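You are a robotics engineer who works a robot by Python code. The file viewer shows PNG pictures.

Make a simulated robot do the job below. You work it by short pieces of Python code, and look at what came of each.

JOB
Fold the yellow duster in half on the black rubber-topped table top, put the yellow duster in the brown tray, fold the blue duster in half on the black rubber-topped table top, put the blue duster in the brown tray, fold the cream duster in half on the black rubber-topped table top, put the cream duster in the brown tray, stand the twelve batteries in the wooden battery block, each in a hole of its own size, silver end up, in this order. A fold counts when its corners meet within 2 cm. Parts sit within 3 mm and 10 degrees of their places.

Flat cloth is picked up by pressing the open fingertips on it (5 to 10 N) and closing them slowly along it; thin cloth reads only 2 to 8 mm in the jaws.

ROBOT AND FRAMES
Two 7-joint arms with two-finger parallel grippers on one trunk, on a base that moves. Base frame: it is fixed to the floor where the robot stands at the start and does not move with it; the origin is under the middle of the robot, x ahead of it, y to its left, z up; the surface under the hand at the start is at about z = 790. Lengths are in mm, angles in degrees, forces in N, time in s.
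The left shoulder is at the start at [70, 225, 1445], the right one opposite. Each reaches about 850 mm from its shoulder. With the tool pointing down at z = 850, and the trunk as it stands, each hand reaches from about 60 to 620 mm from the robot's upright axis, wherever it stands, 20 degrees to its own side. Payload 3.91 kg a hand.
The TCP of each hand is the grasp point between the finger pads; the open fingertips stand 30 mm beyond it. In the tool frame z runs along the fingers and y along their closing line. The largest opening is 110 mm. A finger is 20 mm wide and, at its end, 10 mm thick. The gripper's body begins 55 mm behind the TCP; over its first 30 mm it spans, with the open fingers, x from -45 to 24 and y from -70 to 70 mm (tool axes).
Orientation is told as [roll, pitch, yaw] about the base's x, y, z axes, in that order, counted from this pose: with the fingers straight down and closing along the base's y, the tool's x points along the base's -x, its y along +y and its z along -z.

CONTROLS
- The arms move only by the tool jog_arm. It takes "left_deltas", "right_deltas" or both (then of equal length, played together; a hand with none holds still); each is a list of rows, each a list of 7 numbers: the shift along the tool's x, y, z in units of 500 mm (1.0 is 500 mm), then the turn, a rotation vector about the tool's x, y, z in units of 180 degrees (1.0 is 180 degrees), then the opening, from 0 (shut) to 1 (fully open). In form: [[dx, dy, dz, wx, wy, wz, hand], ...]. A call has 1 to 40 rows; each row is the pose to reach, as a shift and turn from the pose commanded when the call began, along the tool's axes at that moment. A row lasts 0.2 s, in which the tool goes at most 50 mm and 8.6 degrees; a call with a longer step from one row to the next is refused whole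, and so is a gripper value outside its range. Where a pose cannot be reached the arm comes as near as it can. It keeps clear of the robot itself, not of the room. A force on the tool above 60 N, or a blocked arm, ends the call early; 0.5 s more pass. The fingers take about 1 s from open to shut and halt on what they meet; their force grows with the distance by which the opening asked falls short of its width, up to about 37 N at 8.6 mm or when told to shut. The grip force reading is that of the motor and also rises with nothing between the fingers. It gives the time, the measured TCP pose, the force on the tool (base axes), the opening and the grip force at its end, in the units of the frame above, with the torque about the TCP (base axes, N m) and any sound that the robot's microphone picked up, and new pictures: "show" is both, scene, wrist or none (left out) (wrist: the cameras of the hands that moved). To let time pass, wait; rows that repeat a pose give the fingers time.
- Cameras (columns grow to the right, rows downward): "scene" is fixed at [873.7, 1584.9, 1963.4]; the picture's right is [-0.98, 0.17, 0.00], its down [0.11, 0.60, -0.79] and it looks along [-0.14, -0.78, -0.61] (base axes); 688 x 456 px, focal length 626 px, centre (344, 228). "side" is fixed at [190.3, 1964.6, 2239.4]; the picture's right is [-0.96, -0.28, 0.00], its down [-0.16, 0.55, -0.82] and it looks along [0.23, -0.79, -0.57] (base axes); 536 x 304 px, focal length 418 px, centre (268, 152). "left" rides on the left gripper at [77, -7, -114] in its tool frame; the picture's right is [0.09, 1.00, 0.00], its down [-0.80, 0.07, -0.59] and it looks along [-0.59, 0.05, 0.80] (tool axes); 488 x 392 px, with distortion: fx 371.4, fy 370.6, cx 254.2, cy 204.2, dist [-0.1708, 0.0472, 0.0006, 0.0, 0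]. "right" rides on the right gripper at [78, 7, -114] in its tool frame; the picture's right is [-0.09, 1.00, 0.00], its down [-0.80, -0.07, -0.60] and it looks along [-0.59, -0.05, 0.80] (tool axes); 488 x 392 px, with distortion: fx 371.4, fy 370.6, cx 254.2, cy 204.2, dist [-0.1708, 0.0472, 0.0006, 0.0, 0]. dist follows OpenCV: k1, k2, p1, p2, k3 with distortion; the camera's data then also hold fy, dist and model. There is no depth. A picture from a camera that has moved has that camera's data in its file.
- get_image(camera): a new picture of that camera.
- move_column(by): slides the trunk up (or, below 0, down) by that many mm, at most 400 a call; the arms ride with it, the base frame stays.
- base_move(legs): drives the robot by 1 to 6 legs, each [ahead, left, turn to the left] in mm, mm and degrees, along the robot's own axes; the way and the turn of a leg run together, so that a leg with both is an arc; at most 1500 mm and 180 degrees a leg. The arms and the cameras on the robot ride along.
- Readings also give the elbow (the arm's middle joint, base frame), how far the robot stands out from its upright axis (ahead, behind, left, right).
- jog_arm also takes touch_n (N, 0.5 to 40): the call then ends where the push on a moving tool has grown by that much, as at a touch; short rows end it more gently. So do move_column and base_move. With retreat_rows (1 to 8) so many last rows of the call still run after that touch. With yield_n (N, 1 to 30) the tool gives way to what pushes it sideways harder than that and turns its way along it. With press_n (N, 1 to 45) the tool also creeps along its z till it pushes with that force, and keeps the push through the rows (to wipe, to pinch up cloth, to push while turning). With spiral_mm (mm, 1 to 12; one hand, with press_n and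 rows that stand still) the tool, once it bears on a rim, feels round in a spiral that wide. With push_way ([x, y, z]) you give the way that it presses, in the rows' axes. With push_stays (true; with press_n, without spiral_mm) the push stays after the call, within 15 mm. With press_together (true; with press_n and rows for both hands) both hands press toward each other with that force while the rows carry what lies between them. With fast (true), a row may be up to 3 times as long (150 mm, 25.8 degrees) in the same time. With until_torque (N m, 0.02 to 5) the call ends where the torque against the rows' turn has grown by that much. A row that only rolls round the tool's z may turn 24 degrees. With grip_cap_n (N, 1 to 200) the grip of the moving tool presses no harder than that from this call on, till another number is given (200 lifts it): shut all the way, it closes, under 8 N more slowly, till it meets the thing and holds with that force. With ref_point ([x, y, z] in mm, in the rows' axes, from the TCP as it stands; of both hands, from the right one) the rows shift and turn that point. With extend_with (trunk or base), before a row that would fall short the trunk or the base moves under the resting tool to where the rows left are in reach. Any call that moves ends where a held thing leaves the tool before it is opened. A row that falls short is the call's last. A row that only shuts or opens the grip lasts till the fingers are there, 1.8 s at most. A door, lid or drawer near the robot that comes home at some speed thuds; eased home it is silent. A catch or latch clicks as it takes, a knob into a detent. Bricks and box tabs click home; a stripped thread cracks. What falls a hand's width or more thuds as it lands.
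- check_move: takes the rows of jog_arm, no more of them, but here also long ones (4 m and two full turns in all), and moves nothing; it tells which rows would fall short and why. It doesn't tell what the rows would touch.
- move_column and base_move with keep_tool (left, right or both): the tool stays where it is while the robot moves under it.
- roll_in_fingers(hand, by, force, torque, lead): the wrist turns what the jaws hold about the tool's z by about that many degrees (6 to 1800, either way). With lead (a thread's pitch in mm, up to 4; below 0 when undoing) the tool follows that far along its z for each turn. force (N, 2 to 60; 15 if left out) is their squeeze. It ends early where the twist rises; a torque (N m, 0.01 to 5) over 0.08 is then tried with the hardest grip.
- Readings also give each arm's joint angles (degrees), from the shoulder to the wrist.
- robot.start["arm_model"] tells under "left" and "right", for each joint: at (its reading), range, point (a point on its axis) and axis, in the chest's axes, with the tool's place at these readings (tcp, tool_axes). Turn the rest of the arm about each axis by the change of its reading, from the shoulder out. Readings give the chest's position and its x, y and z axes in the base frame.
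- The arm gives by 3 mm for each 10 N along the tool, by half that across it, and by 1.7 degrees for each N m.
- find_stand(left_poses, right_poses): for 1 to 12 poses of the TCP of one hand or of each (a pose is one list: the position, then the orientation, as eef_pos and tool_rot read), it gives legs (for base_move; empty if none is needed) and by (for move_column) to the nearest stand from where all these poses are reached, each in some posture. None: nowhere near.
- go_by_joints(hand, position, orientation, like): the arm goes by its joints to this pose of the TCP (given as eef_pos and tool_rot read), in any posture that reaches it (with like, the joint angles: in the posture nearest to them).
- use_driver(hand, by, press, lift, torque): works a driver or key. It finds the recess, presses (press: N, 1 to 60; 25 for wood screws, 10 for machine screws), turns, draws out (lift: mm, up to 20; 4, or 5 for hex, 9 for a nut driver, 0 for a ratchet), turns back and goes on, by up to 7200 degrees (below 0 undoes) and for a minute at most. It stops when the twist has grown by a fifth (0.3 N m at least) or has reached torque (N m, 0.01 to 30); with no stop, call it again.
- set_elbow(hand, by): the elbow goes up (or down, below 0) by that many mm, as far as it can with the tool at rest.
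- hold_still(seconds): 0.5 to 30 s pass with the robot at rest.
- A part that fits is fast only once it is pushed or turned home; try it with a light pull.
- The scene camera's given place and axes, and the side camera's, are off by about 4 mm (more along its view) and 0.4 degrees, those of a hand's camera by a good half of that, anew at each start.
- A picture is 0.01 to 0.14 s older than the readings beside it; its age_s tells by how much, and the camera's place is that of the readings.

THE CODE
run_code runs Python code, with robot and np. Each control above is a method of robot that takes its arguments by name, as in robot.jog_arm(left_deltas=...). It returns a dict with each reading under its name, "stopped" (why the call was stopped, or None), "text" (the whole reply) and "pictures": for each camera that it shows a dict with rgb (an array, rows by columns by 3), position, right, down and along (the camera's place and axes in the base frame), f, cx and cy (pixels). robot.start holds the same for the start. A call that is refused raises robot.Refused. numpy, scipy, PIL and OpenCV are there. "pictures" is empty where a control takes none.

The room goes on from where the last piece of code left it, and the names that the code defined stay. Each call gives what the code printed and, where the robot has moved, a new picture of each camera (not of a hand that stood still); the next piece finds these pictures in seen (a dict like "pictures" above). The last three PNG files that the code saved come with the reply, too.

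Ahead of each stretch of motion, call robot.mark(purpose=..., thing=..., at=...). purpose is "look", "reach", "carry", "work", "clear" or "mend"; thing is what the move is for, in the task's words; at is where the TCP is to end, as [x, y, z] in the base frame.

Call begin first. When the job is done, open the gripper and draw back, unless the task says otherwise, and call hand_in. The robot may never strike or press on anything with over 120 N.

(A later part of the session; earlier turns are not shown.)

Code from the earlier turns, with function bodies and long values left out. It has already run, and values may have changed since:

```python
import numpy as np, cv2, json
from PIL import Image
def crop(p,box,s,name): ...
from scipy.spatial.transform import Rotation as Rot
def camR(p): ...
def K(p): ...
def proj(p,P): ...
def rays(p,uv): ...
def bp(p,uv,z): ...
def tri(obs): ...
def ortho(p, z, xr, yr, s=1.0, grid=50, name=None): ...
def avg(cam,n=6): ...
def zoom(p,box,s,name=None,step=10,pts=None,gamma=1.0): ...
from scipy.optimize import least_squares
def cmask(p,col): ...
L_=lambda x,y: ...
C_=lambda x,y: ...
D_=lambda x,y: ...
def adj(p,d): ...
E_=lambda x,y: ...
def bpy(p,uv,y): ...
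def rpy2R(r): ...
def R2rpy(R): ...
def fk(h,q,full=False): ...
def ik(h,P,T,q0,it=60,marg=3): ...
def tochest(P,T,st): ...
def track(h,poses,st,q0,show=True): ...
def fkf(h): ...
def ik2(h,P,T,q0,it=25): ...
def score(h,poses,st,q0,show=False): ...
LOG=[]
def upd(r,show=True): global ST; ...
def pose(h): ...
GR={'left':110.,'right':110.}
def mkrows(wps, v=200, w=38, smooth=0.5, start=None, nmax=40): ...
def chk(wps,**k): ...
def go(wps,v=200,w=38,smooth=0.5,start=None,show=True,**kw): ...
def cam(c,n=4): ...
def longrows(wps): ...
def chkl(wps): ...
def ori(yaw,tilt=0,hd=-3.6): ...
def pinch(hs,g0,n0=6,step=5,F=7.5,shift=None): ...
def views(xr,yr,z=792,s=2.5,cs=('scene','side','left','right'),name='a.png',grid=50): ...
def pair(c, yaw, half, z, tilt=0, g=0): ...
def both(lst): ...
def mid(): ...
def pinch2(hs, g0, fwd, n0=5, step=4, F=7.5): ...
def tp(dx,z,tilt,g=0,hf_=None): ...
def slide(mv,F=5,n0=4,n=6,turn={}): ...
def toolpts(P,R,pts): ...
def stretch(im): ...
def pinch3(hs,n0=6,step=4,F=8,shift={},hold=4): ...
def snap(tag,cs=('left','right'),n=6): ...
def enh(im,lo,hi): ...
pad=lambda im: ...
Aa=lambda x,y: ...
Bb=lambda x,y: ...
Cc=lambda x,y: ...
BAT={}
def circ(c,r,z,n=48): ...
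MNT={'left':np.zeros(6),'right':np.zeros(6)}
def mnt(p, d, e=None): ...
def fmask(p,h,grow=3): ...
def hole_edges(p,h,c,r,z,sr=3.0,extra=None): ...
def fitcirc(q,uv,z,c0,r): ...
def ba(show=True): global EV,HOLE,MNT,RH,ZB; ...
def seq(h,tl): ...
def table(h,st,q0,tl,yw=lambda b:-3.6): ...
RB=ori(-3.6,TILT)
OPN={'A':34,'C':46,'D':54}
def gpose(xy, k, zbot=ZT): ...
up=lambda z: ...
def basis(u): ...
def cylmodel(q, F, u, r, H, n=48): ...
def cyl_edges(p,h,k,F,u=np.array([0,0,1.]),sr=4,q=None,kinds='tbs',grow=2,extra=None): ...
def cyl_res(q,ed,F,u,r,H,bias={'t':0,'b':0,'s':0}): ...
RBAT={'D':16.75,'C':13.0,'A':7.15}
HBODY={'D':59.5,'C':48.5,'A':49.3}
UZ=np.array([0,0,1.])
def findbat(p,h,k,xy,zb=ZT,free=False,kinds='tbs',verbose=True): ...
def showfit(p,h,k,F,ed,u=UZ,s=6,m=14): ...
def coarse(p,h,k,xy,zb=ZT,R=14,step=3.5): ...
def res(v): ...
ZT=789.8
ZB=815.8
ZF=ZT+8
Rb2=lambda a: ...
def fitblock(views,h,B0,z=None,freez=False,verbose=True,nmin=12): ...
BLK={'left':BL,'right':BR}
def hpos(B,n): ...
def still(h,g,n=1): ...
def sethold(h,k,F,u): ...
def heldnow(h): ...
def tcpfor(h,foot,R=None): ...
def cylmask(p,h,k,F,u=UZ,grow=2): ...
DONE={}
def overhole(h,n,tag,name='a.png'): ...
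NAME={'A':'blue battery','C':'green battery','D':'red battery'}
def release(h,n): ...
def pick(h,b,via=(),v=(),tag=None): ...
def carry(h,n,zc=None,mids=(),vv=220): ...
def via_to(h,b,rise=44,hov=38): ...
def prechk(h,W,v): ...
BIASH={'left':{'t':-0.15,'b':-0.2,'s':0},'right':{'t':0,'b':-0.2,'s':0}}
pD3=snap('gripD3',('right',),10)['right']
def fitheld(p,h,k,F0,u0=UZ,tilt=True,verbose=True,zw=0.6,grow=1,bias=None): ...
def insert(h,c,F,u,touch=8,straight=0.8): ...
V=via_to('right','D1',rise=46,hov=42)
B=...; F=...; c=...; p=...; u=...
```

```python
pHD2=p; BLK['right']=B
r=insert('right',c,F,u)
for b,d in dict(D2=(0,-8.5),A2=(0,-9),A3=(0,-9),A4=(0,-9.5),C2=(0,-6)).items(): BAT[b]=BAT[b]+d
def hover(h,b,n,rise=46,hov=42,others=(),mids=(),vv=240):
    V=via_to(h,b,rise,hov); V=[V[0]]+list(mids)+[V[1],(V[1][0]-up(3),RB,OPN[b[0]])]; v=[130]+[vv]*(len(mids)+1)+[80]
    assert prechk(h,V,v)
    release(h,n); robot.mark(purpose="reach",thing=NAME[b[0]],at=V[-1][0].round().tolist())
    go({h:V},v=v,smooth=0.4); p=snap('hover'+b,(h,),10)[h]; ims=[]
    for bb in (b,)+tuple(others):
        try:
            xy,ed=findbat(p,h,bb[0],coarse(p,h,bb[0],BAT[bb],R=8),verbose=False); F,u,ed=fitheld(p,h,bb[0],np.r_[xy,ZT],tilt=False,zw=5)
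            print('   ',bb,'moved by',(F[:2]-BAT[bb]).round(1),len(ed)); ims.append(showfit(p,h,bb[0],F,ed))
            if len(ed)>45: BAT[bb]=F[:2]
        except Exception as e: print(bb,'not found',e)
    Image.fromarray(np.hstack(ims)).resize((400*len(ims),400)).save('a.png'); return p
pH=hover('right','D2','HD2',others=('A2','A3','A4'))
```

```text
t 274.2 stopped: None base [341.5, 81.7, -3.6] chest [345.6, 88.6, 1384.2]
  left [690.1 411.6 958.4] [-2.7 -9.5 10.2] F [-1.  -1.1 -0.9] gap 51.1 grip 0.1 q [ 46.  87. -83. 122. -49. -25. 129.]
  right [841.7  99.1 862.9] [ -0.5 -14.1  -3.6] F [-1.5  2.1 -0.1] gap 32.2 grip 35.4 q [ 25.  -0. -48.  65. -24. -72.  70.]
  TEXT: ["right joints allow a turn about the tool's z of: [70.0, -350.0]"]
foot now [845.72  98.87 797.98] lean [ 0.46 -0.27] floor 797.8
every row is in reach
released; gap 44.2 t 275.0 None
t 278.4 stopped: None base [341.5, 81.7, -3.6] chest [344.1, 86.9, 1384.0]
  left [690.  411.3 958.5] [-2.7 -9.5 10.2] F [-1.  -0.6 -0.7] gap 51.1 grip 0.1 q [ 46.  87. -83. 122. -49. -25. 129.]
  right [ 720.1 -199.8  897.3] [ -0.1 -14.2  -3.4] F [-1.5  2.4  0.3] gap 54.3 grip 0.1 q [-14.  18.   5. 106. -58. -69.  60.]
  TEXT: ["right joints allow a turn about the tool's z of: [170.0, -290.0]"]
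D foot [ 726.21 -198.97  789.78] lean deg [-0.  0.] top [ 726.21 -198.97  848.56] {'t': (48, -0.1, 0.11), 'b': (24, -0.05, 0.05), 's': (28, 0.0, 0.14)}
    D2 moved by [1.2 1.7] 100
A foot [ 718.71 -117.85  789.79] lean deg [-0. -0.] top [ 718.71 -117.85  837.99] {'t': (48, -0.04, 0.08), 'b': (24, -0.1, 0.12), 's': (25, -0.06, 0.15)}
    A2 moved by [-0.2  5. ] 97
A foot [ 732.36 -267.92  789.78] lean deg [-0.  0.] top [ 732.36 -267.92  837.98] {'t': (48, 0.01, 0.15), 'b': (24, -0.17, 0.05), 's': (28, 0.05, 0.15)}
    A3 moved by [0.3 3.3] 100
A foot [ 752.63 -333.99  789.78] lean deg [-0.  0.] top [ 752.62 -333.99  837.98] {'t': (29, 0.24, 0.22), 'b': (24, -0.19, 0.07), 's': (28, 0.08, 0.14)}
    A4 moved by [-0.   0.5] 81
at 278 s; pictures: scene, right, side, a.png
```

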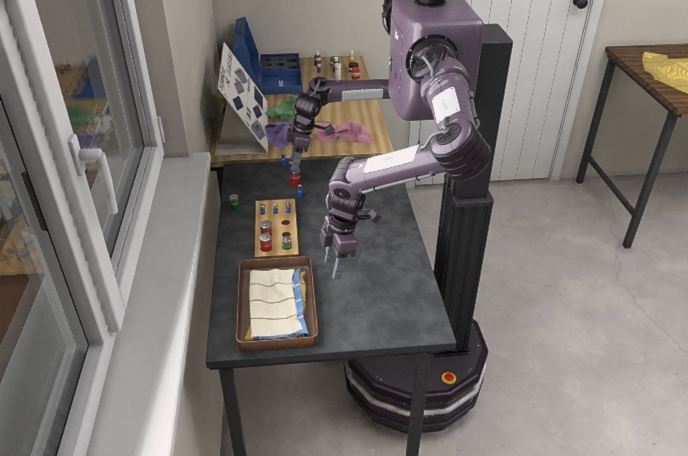

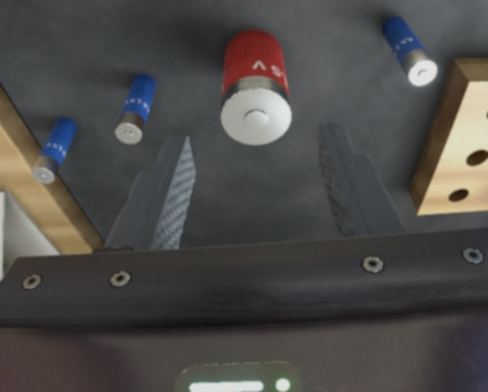

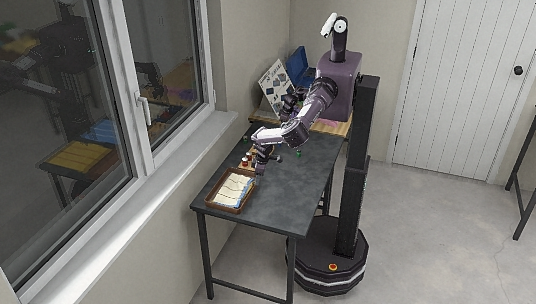

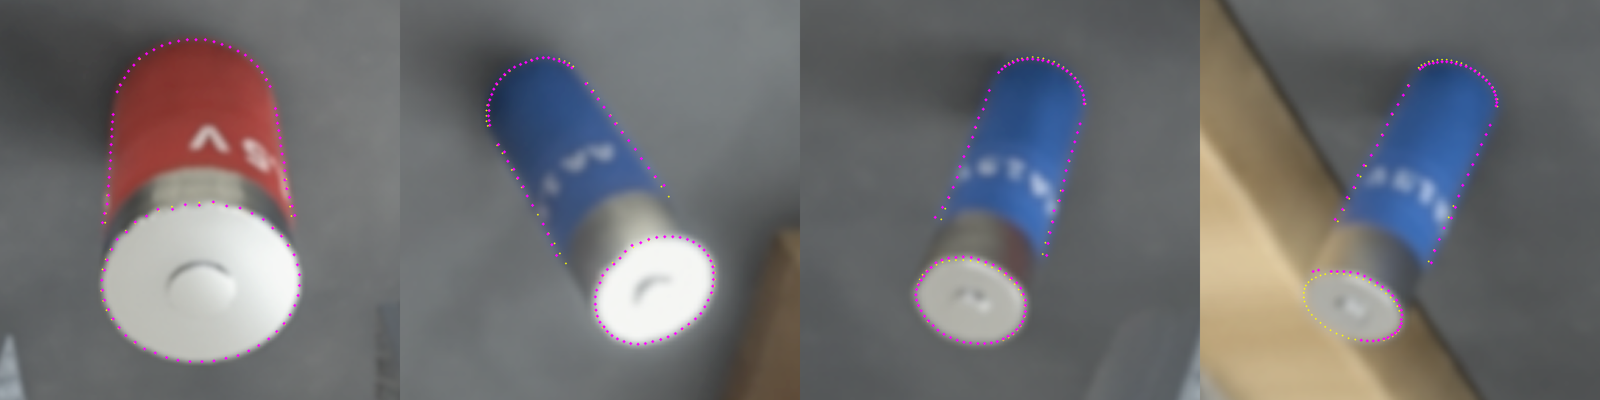

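```python
pD2=pick('right','D2')
p,B,c,F,u=carry('right','HD1',zc=866)
```

```text
t 280.8 stopped: None base [341.5, 81.7, -3.6] chest [344.0, 86.6, 1384.1]
  left [690.  411.1 958.7] [-2.6 -9.6 10.2] F [-0.4 -0.5 -1.4] gap 51.1 grip 0.0 q [ 46.  87. -83. 122. -49. -25. 129.]
  right [ 722.3 -198.6  856. ] [ -0.3 -14.   -3.5] F [0.7 0.6 0.5] gap 32.4 grip 35.5 q [-13.  24.  -4. 100. -44. -62.  55.]
  TEXT: ["right joints allow a turn about the tool's z of: [140.0, -290.0]"]
aim [ 722.  -198.7  855.7]
D foot [ 726.29 -198.98  789.93] lean deg [ 0.11 -0.05] top [ 726.4  -199.03  848.71] {'t': (24, 0.04, 0.1), 'b': (24, 0.01, 0.07), 's': (17, -0.0, 0.06)}
  in hand [12.09  0.21 65.07]
t 284.5 stopped: None base [341.5, 81.7, -3.6] chest [345.5, 88.0, 1383.6]
  left [690.1 411.6 958.5] [-2.7 -9.5 10.2] F [-0.2 -1.5 -0.2] gap 51.1 grip 0.0 q [ 46.  87. -83. 123. -49. -25. 129.]
  right [838.5  39.1 888.4] [  0.1 -13.8  -3.8] F [ 0.   2.2 -2.5] gap 32.4 grip 35.2 q [ 21.   6. -38.  76. -38. -75.  75.]
  TEXT: ["right joints allow a turn about the tool's z of: [150.0, -350.0]"]
aim [837.4  39.3 887.9]
D foot [842.4   39.05 821.98] lean deg [ 0.83 -0.23] top [843.26  38.81 880.75] {'t': (29, 0.02, 0.09), 'b': (24, 0.01, 0.06), 's': (18, -0.16, 0.12)}
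   foot moved in hand [ 0.11 -0.12 -0.34]
right block [781.77  43.4   -4.02  -0.21 815.8 ] rms 0.14 [('HD1', [-0.1, -0.2]), ('HA1', [-0.1, 0.0]), ('HA2', [0.1, 0.1])]
   hole by block [841.56  39.19] by own rim [841.59  38.96] 30 prior [841.45  39.24]  hole - foot [-0.82  0.02]
at 285 s; pictures: scene, right, side, g.png, a.png
```

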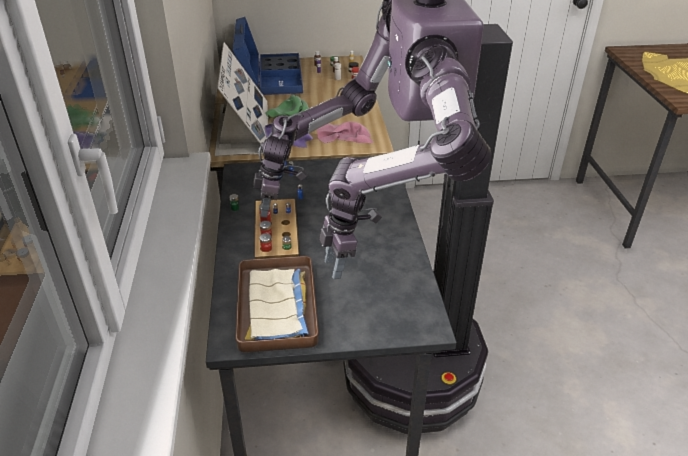

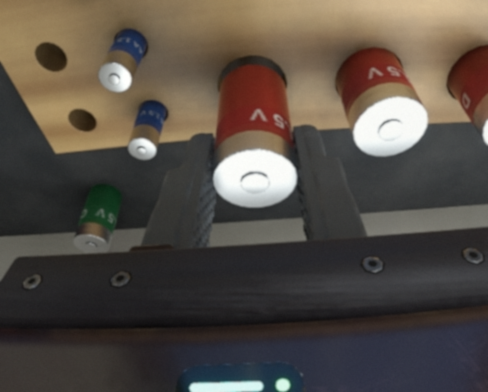

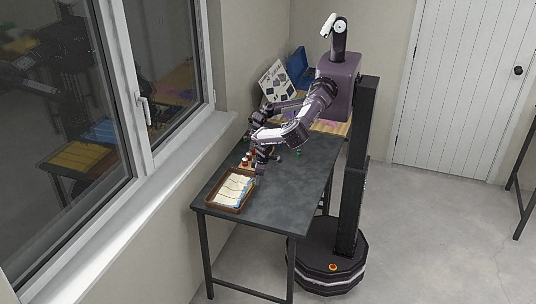

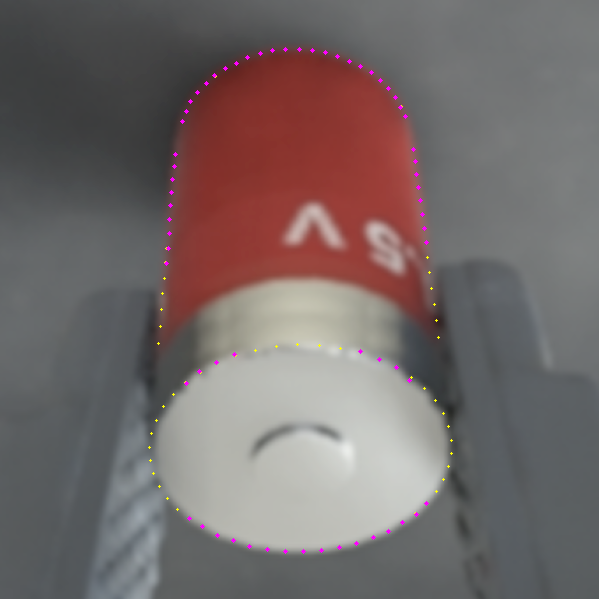

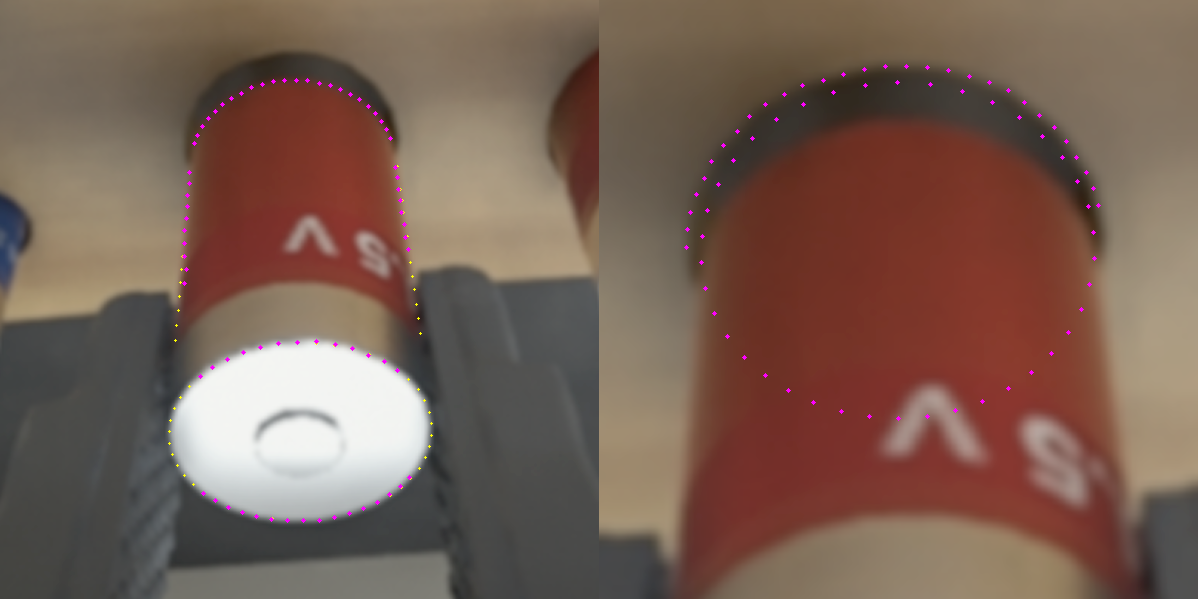

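```python
pHD1=p; BLK['right']=B
r=insert('right',c,F,u)
xy,ed=findbat(pHD1,'right','C',BAT['C3']); print(xy,BAT['C3']); BAT['C3']=(xy+BAT['C3'])/2
V=via_to('right','C3',rise=46,hov=44)
if prechk('right',V+[(gpose(BAT['C3'],'C'),RB,38)],[130,200,90]):
    release('right','HD1')
    pC3=pick('right','C3',V,[130,200])
    p,B,c,F,u=carry('right','HC2',zc=872,vv=200)
```

```text
t 286.4 stopped: None base [341.5, 81.7, -3.6] chest [345.6, 87.9, 1383.6]
  left [690.2 411.5 958.4] [-2.7 -9.5 10.2] F [ 0.5 -2.   0.3] gap 51.1 grip 0.1 q [ 46.  87. -83. 123. -49. -25. 129.]
  right [837.5  38.2 864.2] [  0.  -13.9  -3.8] F [-1.2 -1.1 -0.5] gap 32.4 grip 35.1 q [ 22.   7. -42.  73. -35. -70.  75.]
  TEXT: ["right joints allow a turn about the tool's z of: [130.0, -350.0]"]
foot now [841.51  38.03 797.78] lean [ 0.74 -0.13] floor 797.8
C [932.63 -92.42] {'t': (15, 0.99, 0.29), 'b': (24, -0.2, 0.16), 's': (26, 0.0, 0.25)}
[932.63102905 -92.41796901] [933.97143204 -93.79700824]
every row is in reach
released; gap 44.4 t 287.2 None
t 291.0 stopped: None base [341.5, 81.7, -3.6] chest [345.9, 87.5, 1383.3]
  left [690.2 411.4 958.5] [-2.7 -9.5 10.2] F [ 0.  -1.4 -0.7] gap 51.1 grip 0.1 q [ 46.  87. -83. 123. -49. -25. 129.]
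  right [928.3 -92.4 846.1] [  0.1 -14.2  -3.8] F [-0.8  0.1  1.8] gap 24.4 grip 35.2 q [ 32.  11. -32.  53. -36. -57.  60.]
  TEXT: ["right joints allow a turn about the tool's z of: [130.0, -320.0]"]
aim [928.7 -92.8 847.2]
C foot [933.69 -92.46 789.77] lean deg [-1.08 -0.15] top [932.79 -92.58 837.66] {'t': (13, 0.02, 0.12), 'b': (24, -0.01, 0.06), 's': (11, -0.01, 0.07)}
  in hand [ 8.6   0.2  55.93]
t 294.3 stopped: None base [341.5, 81.7, -3.6] chest [345.2, 88.3, 1384.2]
  left [690.1 411.5 958.5] [-2.7 -9.6 10.2] F [-0.2 -1.1 -0.8] gap 51.1 grip 0.0 q [ 46.  87. -83. 122. -49. -25. 129.]
  right [780.4 102.5 879.2] [  0.1 -13.8  -3.3] F [0.7 1.3 1. ] gap 24.4 grip 35.1 q [ 20.   5. -50.  80. -36. -77.  84.]
  TEXT: ["right joints allow a turn about the tool's z of: [160.0, -360.0]"]
aim [780.8 103.4 878.2]
C foot [785.5  102.5  822.36] lean deg [ 0.11 -0.54] top [785.59 102.05 870.25] {'t': (28, -0.01, 0.09), 'b': (24, 0.0, 0.09), 's': (12, -0.33, 0.1)}
   foot moved in hand [ 0.11 -0.01 -0.47]
right block [781.55  43.35  -4.01  -0.24 815.8 ] rms 0.24 [('HC1', [0.1, -0.0]), ('HC2', [-0.4, -0.3]), ('HA1', [-0.2, 0.3]), ('HA2', [0.0, 0.0])]
   hole by block [785.74 103.18] by own rim [785.52 102.84] 27 prior [785.96 103.23]  hole - foot [0.12 0.5 ]
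at 294 s; pictures: scene, right, side, g.png, a.png
```

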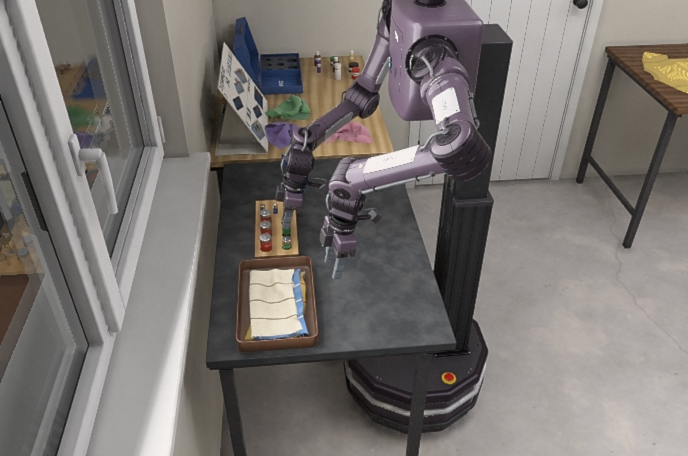

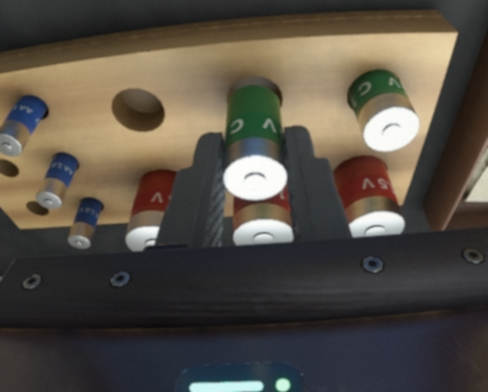

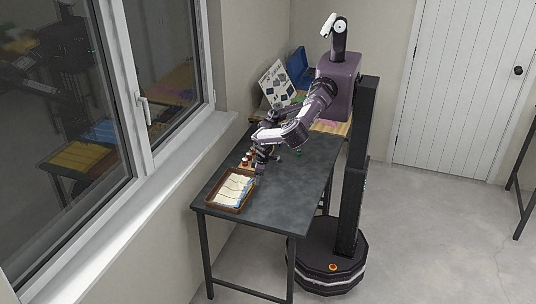

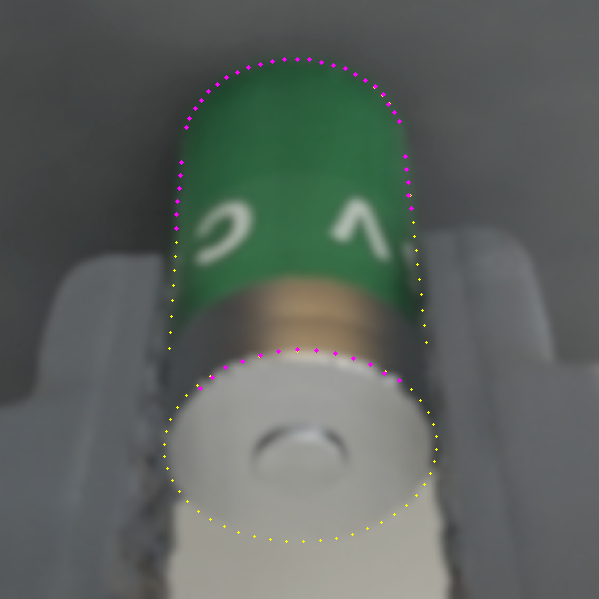

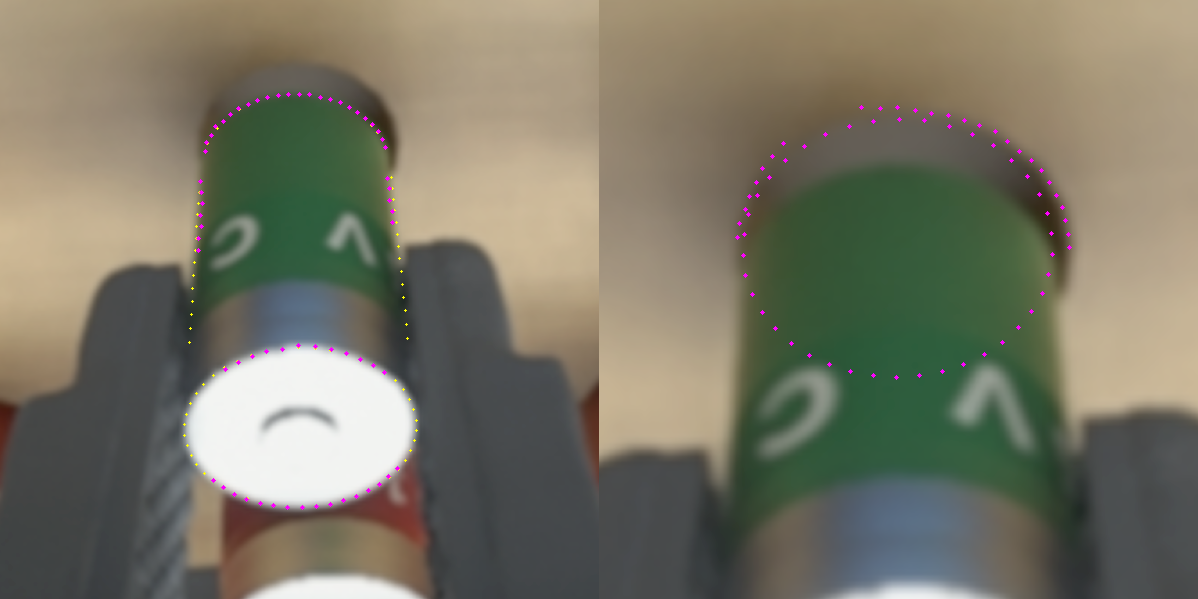

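```python
pHC2=p; BLK['right']=B
r=insert('right',c+[0.2,0.1],F,u)
pH=hover('right','C2','HC2',rise=44,hov=42)
```

```text
t 296.1 stopped: None base [341.5, 81.7, -3.6] chest [345.3, 88.3, 1383.7]
  left [690.1 411.5 958.5] [-2.7 -9.6 10.2] F [ 0.3 -1.2 -2. ] gap 51.1 grip 0.1 q [ 46.  87. -83. 123. -49. -25. 129.]
  right [781.  103.6 854.2] [  0.1 -13.8  -3.3] F [-1.4 -1.5  0. ] gap 24.4 grip 35.3 q [ 22.   6. -55.  75. -34. -72.  87.]
  TEXT: ["right joints allow a turn about the tool's z of: [140.0, -360.0]"]
foot now [786.1  103.6  797.36] lean [ 0.11 -0.54] floor 797.8
every row is in reach
released; gap 36.4 t 296.9 None
t 300.2 stopped: None base [341.5, 81.7, -3.6] chest [343.9, 87.0, 1384.2]
  left [690.  411.4 958.5] [-2.7 -9.6 10.2] F [ 0.7 -0.3 -2.4] gap 51.1 grip 0.1 q [ 46.  87. -83. 122. -49. -25. 129.]
  right [576.5 -46.7 888.3] [  0.1 -13.9  -3.7] F [-1.  -1.4 -0.9] gap 46.5 grip 0.1 q [  3.  49. -64. 123. -26. -71.  98.]
  TEXT: ["right joints allow a turn about the tool's z of: [200.0, -360.0]"]
C foot [581.11 -46.31 789.77] lean deg [-0.  0.] top [581.11 -46.31 837.67] {'t': (48, -0.14, 0.13), 'b': (24, -0.2, 0.07), 's': (25, 0.14, 0.16)}
    C2 moved by [-0.4  1.1] 97
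at 300 s; pictures: scene, right, side, a.png
```

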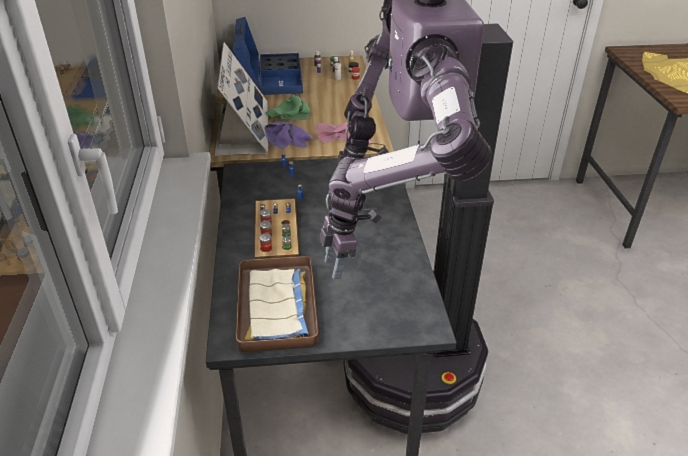

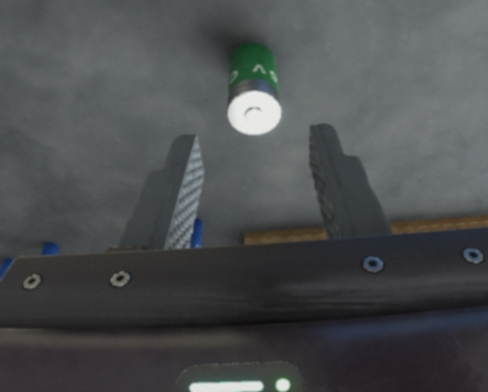

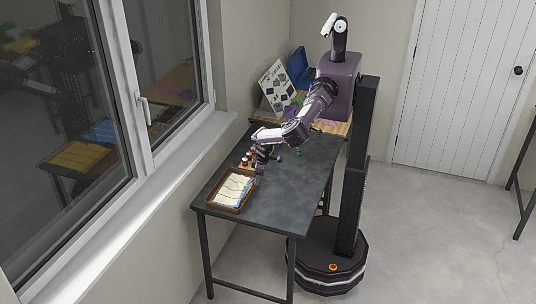

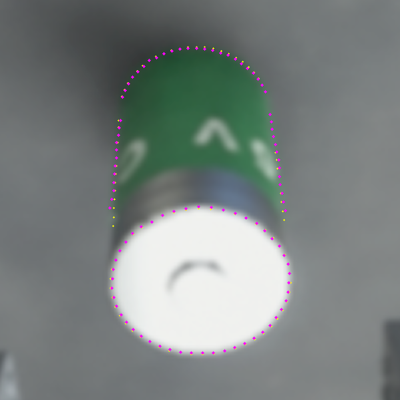

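```python
pC2=pick('right','C2')
p,B,c,F,u=carry('right','HC1',zc=ZB+22,vv=200)
```

```text
t 302.7 stopped: None base [341.5, 81.7, -3.6] chest [343.9, 87.0, 1384.2]
  left [690.  411.4 958.5] [-2.7 -9.6 10.2] F [ 1.6  0.1 -1.5] gap 51.1 grip 0.0 q [ 46.  87. -83. 122. -49. -25. 129.]
  right [576.6 -45.9 847.3] [  0.1 -14.1  -3.7] F [-2.  -0.7 -0.5] gap 24.4 grip 35.6 q [ 10.  48. -76. 115. -14. -66.  94.]
  TEXT: ["right joints allow a turn about the tool's z of: [190.0, -350.0]"]
aim [576.5 -46.  847.2]
C foot [581.67 -46.7  789.46] lean deg [0.16 0.72] top [581.81 -46.09 837.36] {'t': (28, -0.03, 0.07), 'b': (24, -0.01, 0.08), 's': (12, -0.05, 0.07)}
  in hand [ 9.13 -0.57 57.34]
t 305.7 stopped: None base [341.5, 81.7, -3.6] chest [345.0, 87.9, 1383.6]
  left [690.  411.6 958.5] [-2.7 -9.5 10.2] F [ 1.4 -0.5 -0.9] gap 51.1 grip 0.1 q [ 46.  87. -83. 122. -49. -25. 129.]
  right [776.7  44.3 879.3] [  0.  -14.1  -3.7] F [-2.1 -1.2 -3.5] gap 24.4 grip 34.6 q [ 16.  12. -45.  86. -43. -75.  88.]
  TEXT: ["right joints allow a turn about the tool's z of: [180.0, -350.0]"]
aim [776.6  44.2 879.6]
C foot [781.88  43.64 821.24] lean deg [0.37 0.59] top [782.18  44.14 869.14] {'t': (29, 0.03, 0.09), 'b': (24, 0.03, 0.08), 's': (10, -0.29, 0.11)}
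   foot moved in hand [ 0.11  0.24 -0.22]
right block [781.8   43.29  -3.98  -0.29 815.8 ] rms 0.18 [('HC1', [-0.5, -0.2]), ('HA1', [-0.0, -0.1]), ('HA2', [0.0, -0.0]), ('HA3', [0.2, 0.1])]
   hole by block [781.8   43.29] by own rim [781.59  43.12] 23 prior [781.55  43.35]  hole - foot [-0.18 -0.44]
at 306 s; pictures: scene, right, side, g.png, a.png
```

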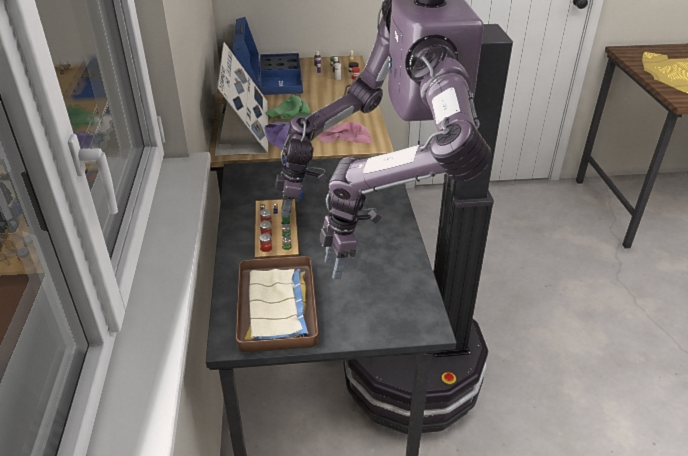

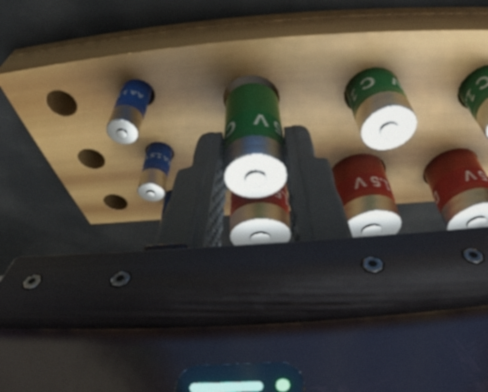

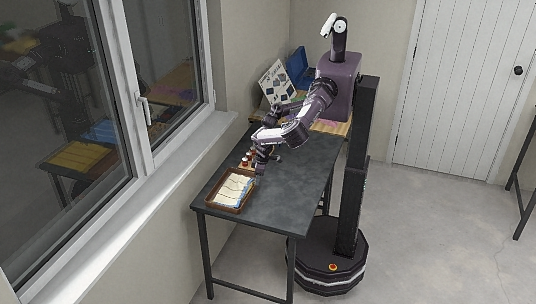

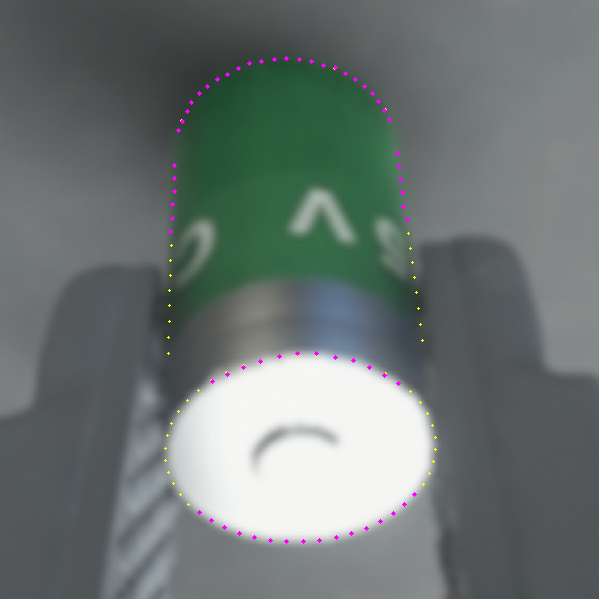

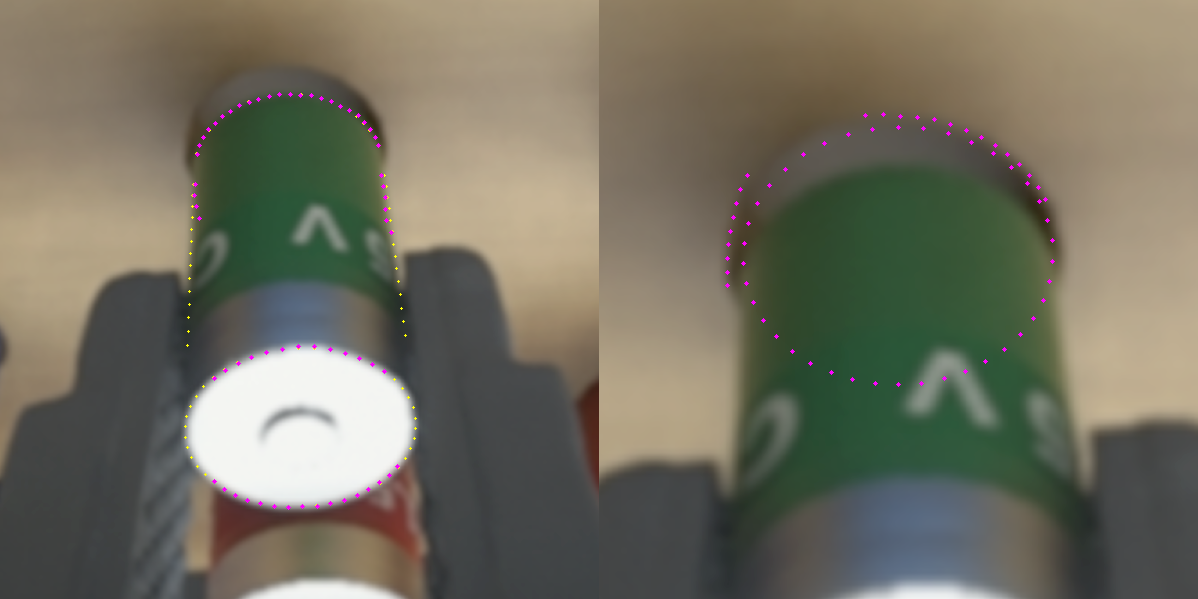

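```python
pHC1=p; BLK['right']=B
r=insert('right',c+[0.1,0.1],F,u)
V=via_to('right','A4',rise=44,hov=42)
if prechk('right',V+[(gpose(BAT['A4'],'A'),RB,26)],[130,240,90]):
    release('right','HC1')
    pA4r=pick('right','A4',V,[130,240])
    p,B,c,F,u=carry('right','HA1',zc=ZB+22,vv=200)
```

```text
t 307.1 stopped: stopped in row 5 (right hand): the force on the tool changed by as much as was asked; the commanded pose now lies on the row's line, as far along as the tool got base [341.5, 81.7, -3.6] chest [345.5, 88.0, 1383.6]
  left [690.5 411.5 958.3] [-2.7 -9.5 10.2] F [0.7 0.4 0.2] gap 51.1 grip 0.0 q [ 46.  87. -83. 122. -49. -25. 129.]
  right [776.4  43.7 872.9] [  0.  -14.1  -3.7] F [0.3 0.1 1. ] gap 24.4 grip 34.8 q [ 17.  13. -46.  86. -42. -74.  88.]
  TEXT: ["right joints allow a turn about the tool's z of: [180.0, -350.0]", "stopped in row 5 (right hand): the force on the tool changed by as much as was asked; the commanded pose now lies on the row's line, as far along as the tool got"]
foot now [781.58  43.04 814.84] lean [0.37 0.59] floor 797.8
Traceback (most recent call last):
  File "code113", line 2, in <module>
    r=insert('right',c+[0.1,0.1],F,u)
  File "code106", line 8, in insert
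    assert r['stopped'] is None and F3[2]<ZF+1.5
           ^^^^^^^^^^^^^^^^^^^^^^^^^^^^^^^^^^^^^
AssertionError
at 307 s; pictures: scene, right, side
```

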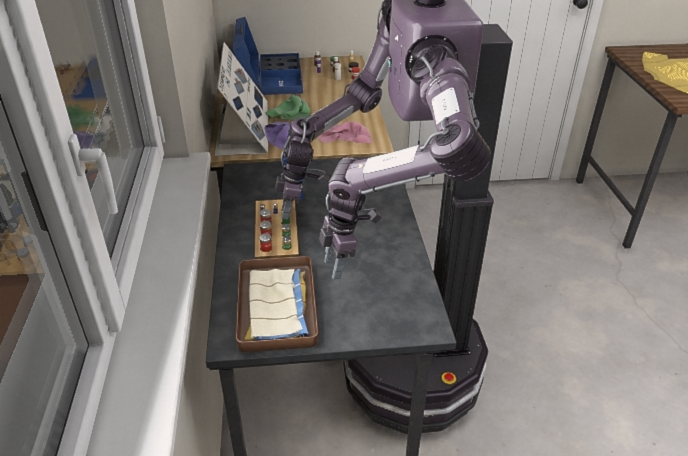

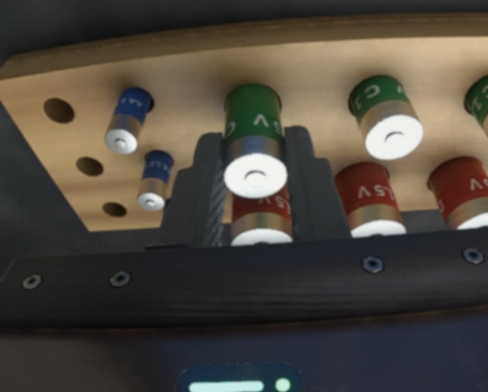

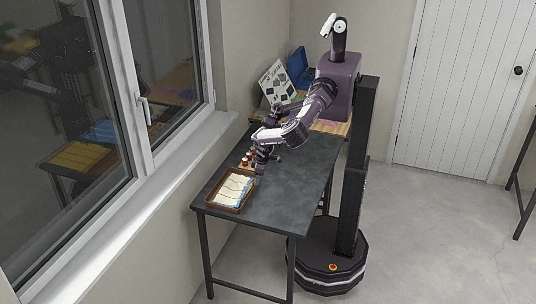

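```python
print(LOG[-1]['text'][:900])
ps=snap('stop',('right',),16)['right']; k,F0,u0=heldnow('right')
F,u,ed=fitheld(ps,'right','C',F0,u0); print(F-F0)
m=cylmask(ps,'right','C',F,u)
for nn in DONE: m|=cylmask(ps,'right',nn[1],np.r_[hpos(BLK['right'],nn),ZF],grow=4)
ps['extra']=m; B2_=fitblock([ps],'right',BLK['right']); print(hpos(B2_,'HC1'))
q=mnt(ps,MNT['right'])
a=zoom(ps,(214,72,294,132),9,step=10,gamma=0.7); b=zoom(ps,(214,72,294,132),9,step=10,gamma=0.7,pts=proj(q,circ(hpos(B2_,'HC1'),13.8,ZB,48)))
a2=zoom(pHC1,(214,66,294,126),9,step=10,gamma=0.7); b2=zoom(pHC1,(214,66,294,126),9,step=10,gamma=0.7,pts=proj(mnt(pHC1,MNT['right']),circ(hpos(BLK['right'],'HC1'),13.8,ZB,48)))
Image.fromarray(np.vstack([np.hstack([a,b]),np.hstack([a2,b2])])).save('a.png')
```

```text
time_s: 307.1
left_eef_pos: [690.5, 411.5, 958.3]
left_tool_rot: [-2.7, -9.5, 10.2]
left_ft_force: [0.7, 0.4, 0.2]
left_ft_torque: [-0.08, 0.14, -0.06]
left_finger_gap: 51.1
left_grasp_force: 0.0
left_joint angles: [46.4, 87.2, -83.0, 122.5, -49.1, -24.9, 129.3]
left_elbow: [471.0, 602.0, 1362.0]
right_eef_pos: [776.4, 43.7, 872.9]
right_tool_rot: [0.0, -14.1, -3.7]
right_ft_force: [0.3, 0.1, 1.0]
right_ft_torque: [0.03, 0.2, -0.06]
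right_finger_gap: 24.4
right_grasp_force: 34.8
right_joint angles: [16.7, 12.9, -46.4, 85.7, -42.0, -73.8, 87.7]
right_elbow: [491.0, -202.0, 1105.0]
right joints allow a turn about the tool's z of: [180.0, -350.0]
trunk travel left (down, up): [-879.0, 61.0]
robot x, y, heading: [341.5, 81.7, -3.6]
stands out: [470.0, 260.0, 590.0, 350.0]
chest position: [345.5, 88.0, 1383.6]
chest axes: [[0.9979, -0.0646, -0.0032], [0.0646, 0.9979, -0.0017], [0.0033, 0.0015
C foot [781.7   42.93 814.76] lean deg [0.36 0.68] top [782.    43.5  862.65] {'t': (29, -0.01, 0.08), 'b': (24, 0.01, 0.06), 's': (10, 0.01, 0.22)}
[ 0.11928529 -0.11227278 -0.0827658 ]
right block [782.1   43.37  -4.2   -0.31 815.8 ] rms 0.12 [('HA1', [-0.1, 0.0]), ('HA2', [-0.0, -0.0]), ('HA3', [0.1, 0.0])]
[782.10366024  43.37481969]
at 307 s; pictures: a.png
```

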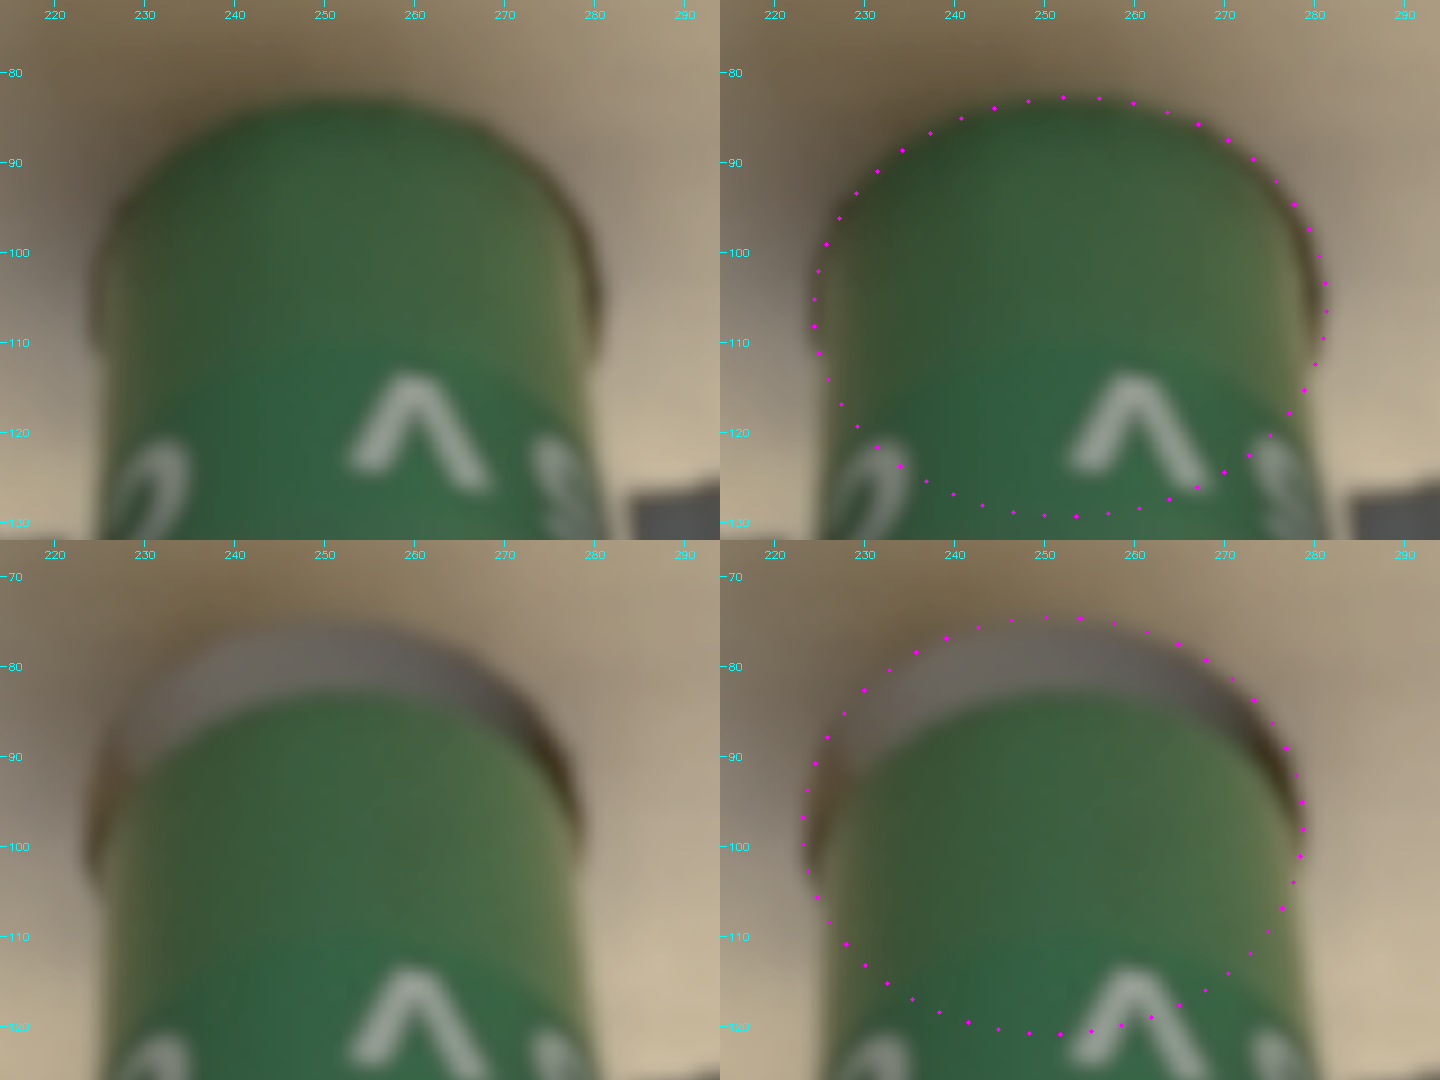

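```python
P,R=pose('right'); d=np.array([1.2,0.2,0])
T=P+d+up(-18.2)
robot.mark(purpose="mend",thing="green battery",at=T.round().tolist())
r=go({'right':[(P+d+up(0.8),R,15),(T,R,15)]},v=[4,22],smooth=0.2,touch_n=8)
print(heldnow('right'))
```

```text
t 309.0 stopped: None base [341.5, 81.7, -3.6] chest [345.0, 87.9, 1383.7]
  left [690.  411.5 958.5] [-2.7 -9.6 10.2] F [ 1.4 -0.3  0.6] gap 51.1 grip 0.1 q [ 46.  87. -83. 122. -49. -25. 129.]
  right [777.3  43.7 855.3] [  0.  -14.1  -3.7] F [ 0.9  0.2 -0.4] gap 24.4 grip 34.6 q [ 18.  14. -50.  83. -38. -71.  87.]
  TEXT: ["right joints allow a turn about the tool's z of: [180.0, -350.0]"]
('C', array([782.4759991 ,  43.04241878, 797.24043909]), array([0.00637139, 0.01031613, 0.99992649]))
at 309 s; pictures: scene, right, side
```

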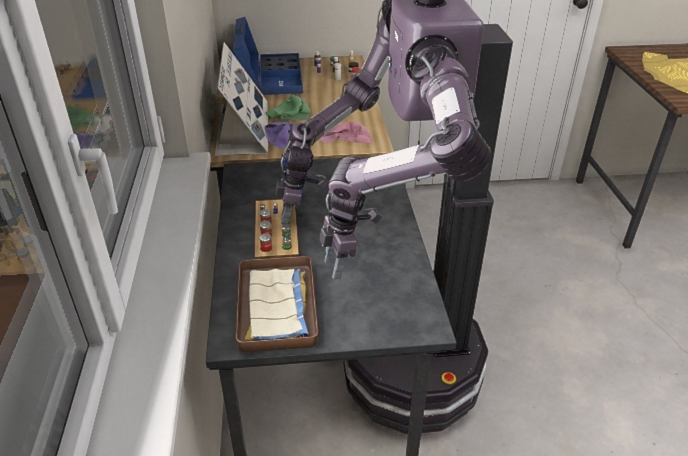

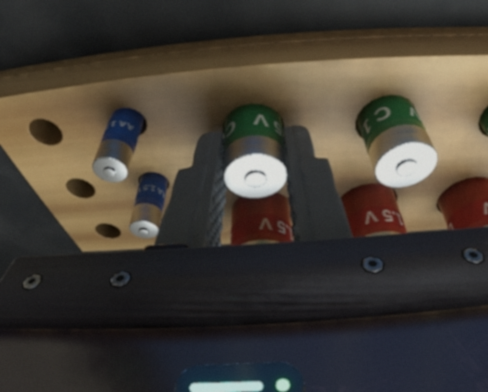

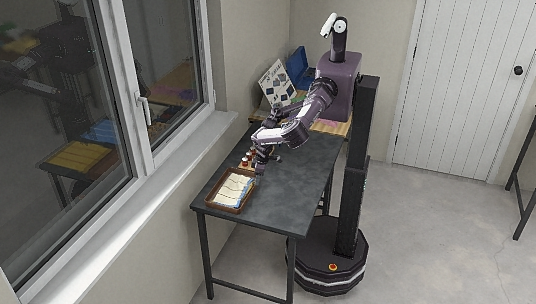

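```python
ZB=815.45; ZF=797.6
fitheld.__defaults__=(UZ,True,True,8,1,None)
BIASH['right']={'t':-0.05,'b':-0.1,'s':0}
BLK['right']=fitblock([pHC1,pHD1],'right',BLK['right'])
V=via_to('right','A4',rise=44,hov=42)
if prechk('right',V+[(gpose(BAT['A4'],'A'),RB,26)],[130,240,90]):
    release('right','HC1')
    pA4r=pick('right','A4',V,[130,240])
    p,B,c,F,u=carry('right','HA1',zc=ZB+22,vv=200)
```

```text
right block [781.88  43.08  -3.91  -0.23 815.45] rms 0.19 [('HC1', [-0.3, -0.0]), ('HA1', [0.1, -0.2]), ('HA2', [0.1, -0.1]), ('HA3', [0.2, 0.1]), ('HD1', [-0.1, -0.0]), ('HA1', [-0.2, -0.0]), ('HA2', [-0.0, 0.1])]
every row is in reach
released; gap 36.4 t 309.7 None
t 314.6 stopped: None base [341.5, 81.7, -3.6] chest [344.5, 85.9, 1383.3]
  left [690.1 410.6 958.8] [-2.6 -9.6 10.2] F [ 1.1 -0.6  0. ] gap 51.1 grip 0.0 q [ 46.  87. -83. 122. -49. -25. 129.]
  right [ 749.4 -333.4  848.3] [  0.1 -14.2  -3.5] F [ 0.8 -0.8  0. ] gap 13.0 grip 36.8 q [ -4.  41.  -5.  84. -54. -42.  63.]
  TEXT: ["right joints allow a turn about the tool's z of: [210.0, -270.0]"]
aim [ 748.  -333.7  847.7]
A foot [ 752.84 -334.12  789.8 ] lean deg [0.05 0.48] top [ 752.88 -333.71  838.  ] {'t': (21, 0.18, 0.13), 'b': (24, -0.01, 0.05), 's': (14, -0.0, 0.05)}
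  in hand [10.98 -0.61 57.56]
t 318.1 stopped: None base [341.5, 81.7, -3.6] chest [345.3, 87.4, 1383.3]
  left [690.1 411.5 958.5] [-2.7 -9.6 10.2] F [-0.4 -1.1  0.2] gap 51.1 grip 0.0 q [ 46.  87. -83. 123. -49. -25. 129.]
  right [841.8 -57.5 879.5] [ -0.1 -14.   -3.4] F [ 0.4 -0.4  0.3] gap 13.0 grip 36.7 q [ 19.  16. -31.  80. -49. -68.  78.]
  TEXT: ["right joints allow a turn about the tool's z of: [190.0, -340.0]"]
aim [842.  -57.5 880. ]
A foot [844.66 -58.12 820.99] lean deg [1.12 0.64] top [845.61 -57.58 869.18] {'t': (22, 0.03, 0.08), 'b': (24, 0.0, 0.05), 's': (14, -0.24, 0.08)}
   foot moved in hand [-0.36  0.29 -0.  ]
right block [782.51  43.29  -4.26  -0.11 815.45] rms 0.07 [('HA1', [0.0, -0.0]), ('HA2', [-0.0, 0.0])]
   hole by block [845.19 -58.49] by own rim [845.22 -58.49] 31 prior [845.18 -58.32]  hole - foot [ 0.55 -0.37]
at 318 s; pictures: scene, right, side, g.png, a.png
```

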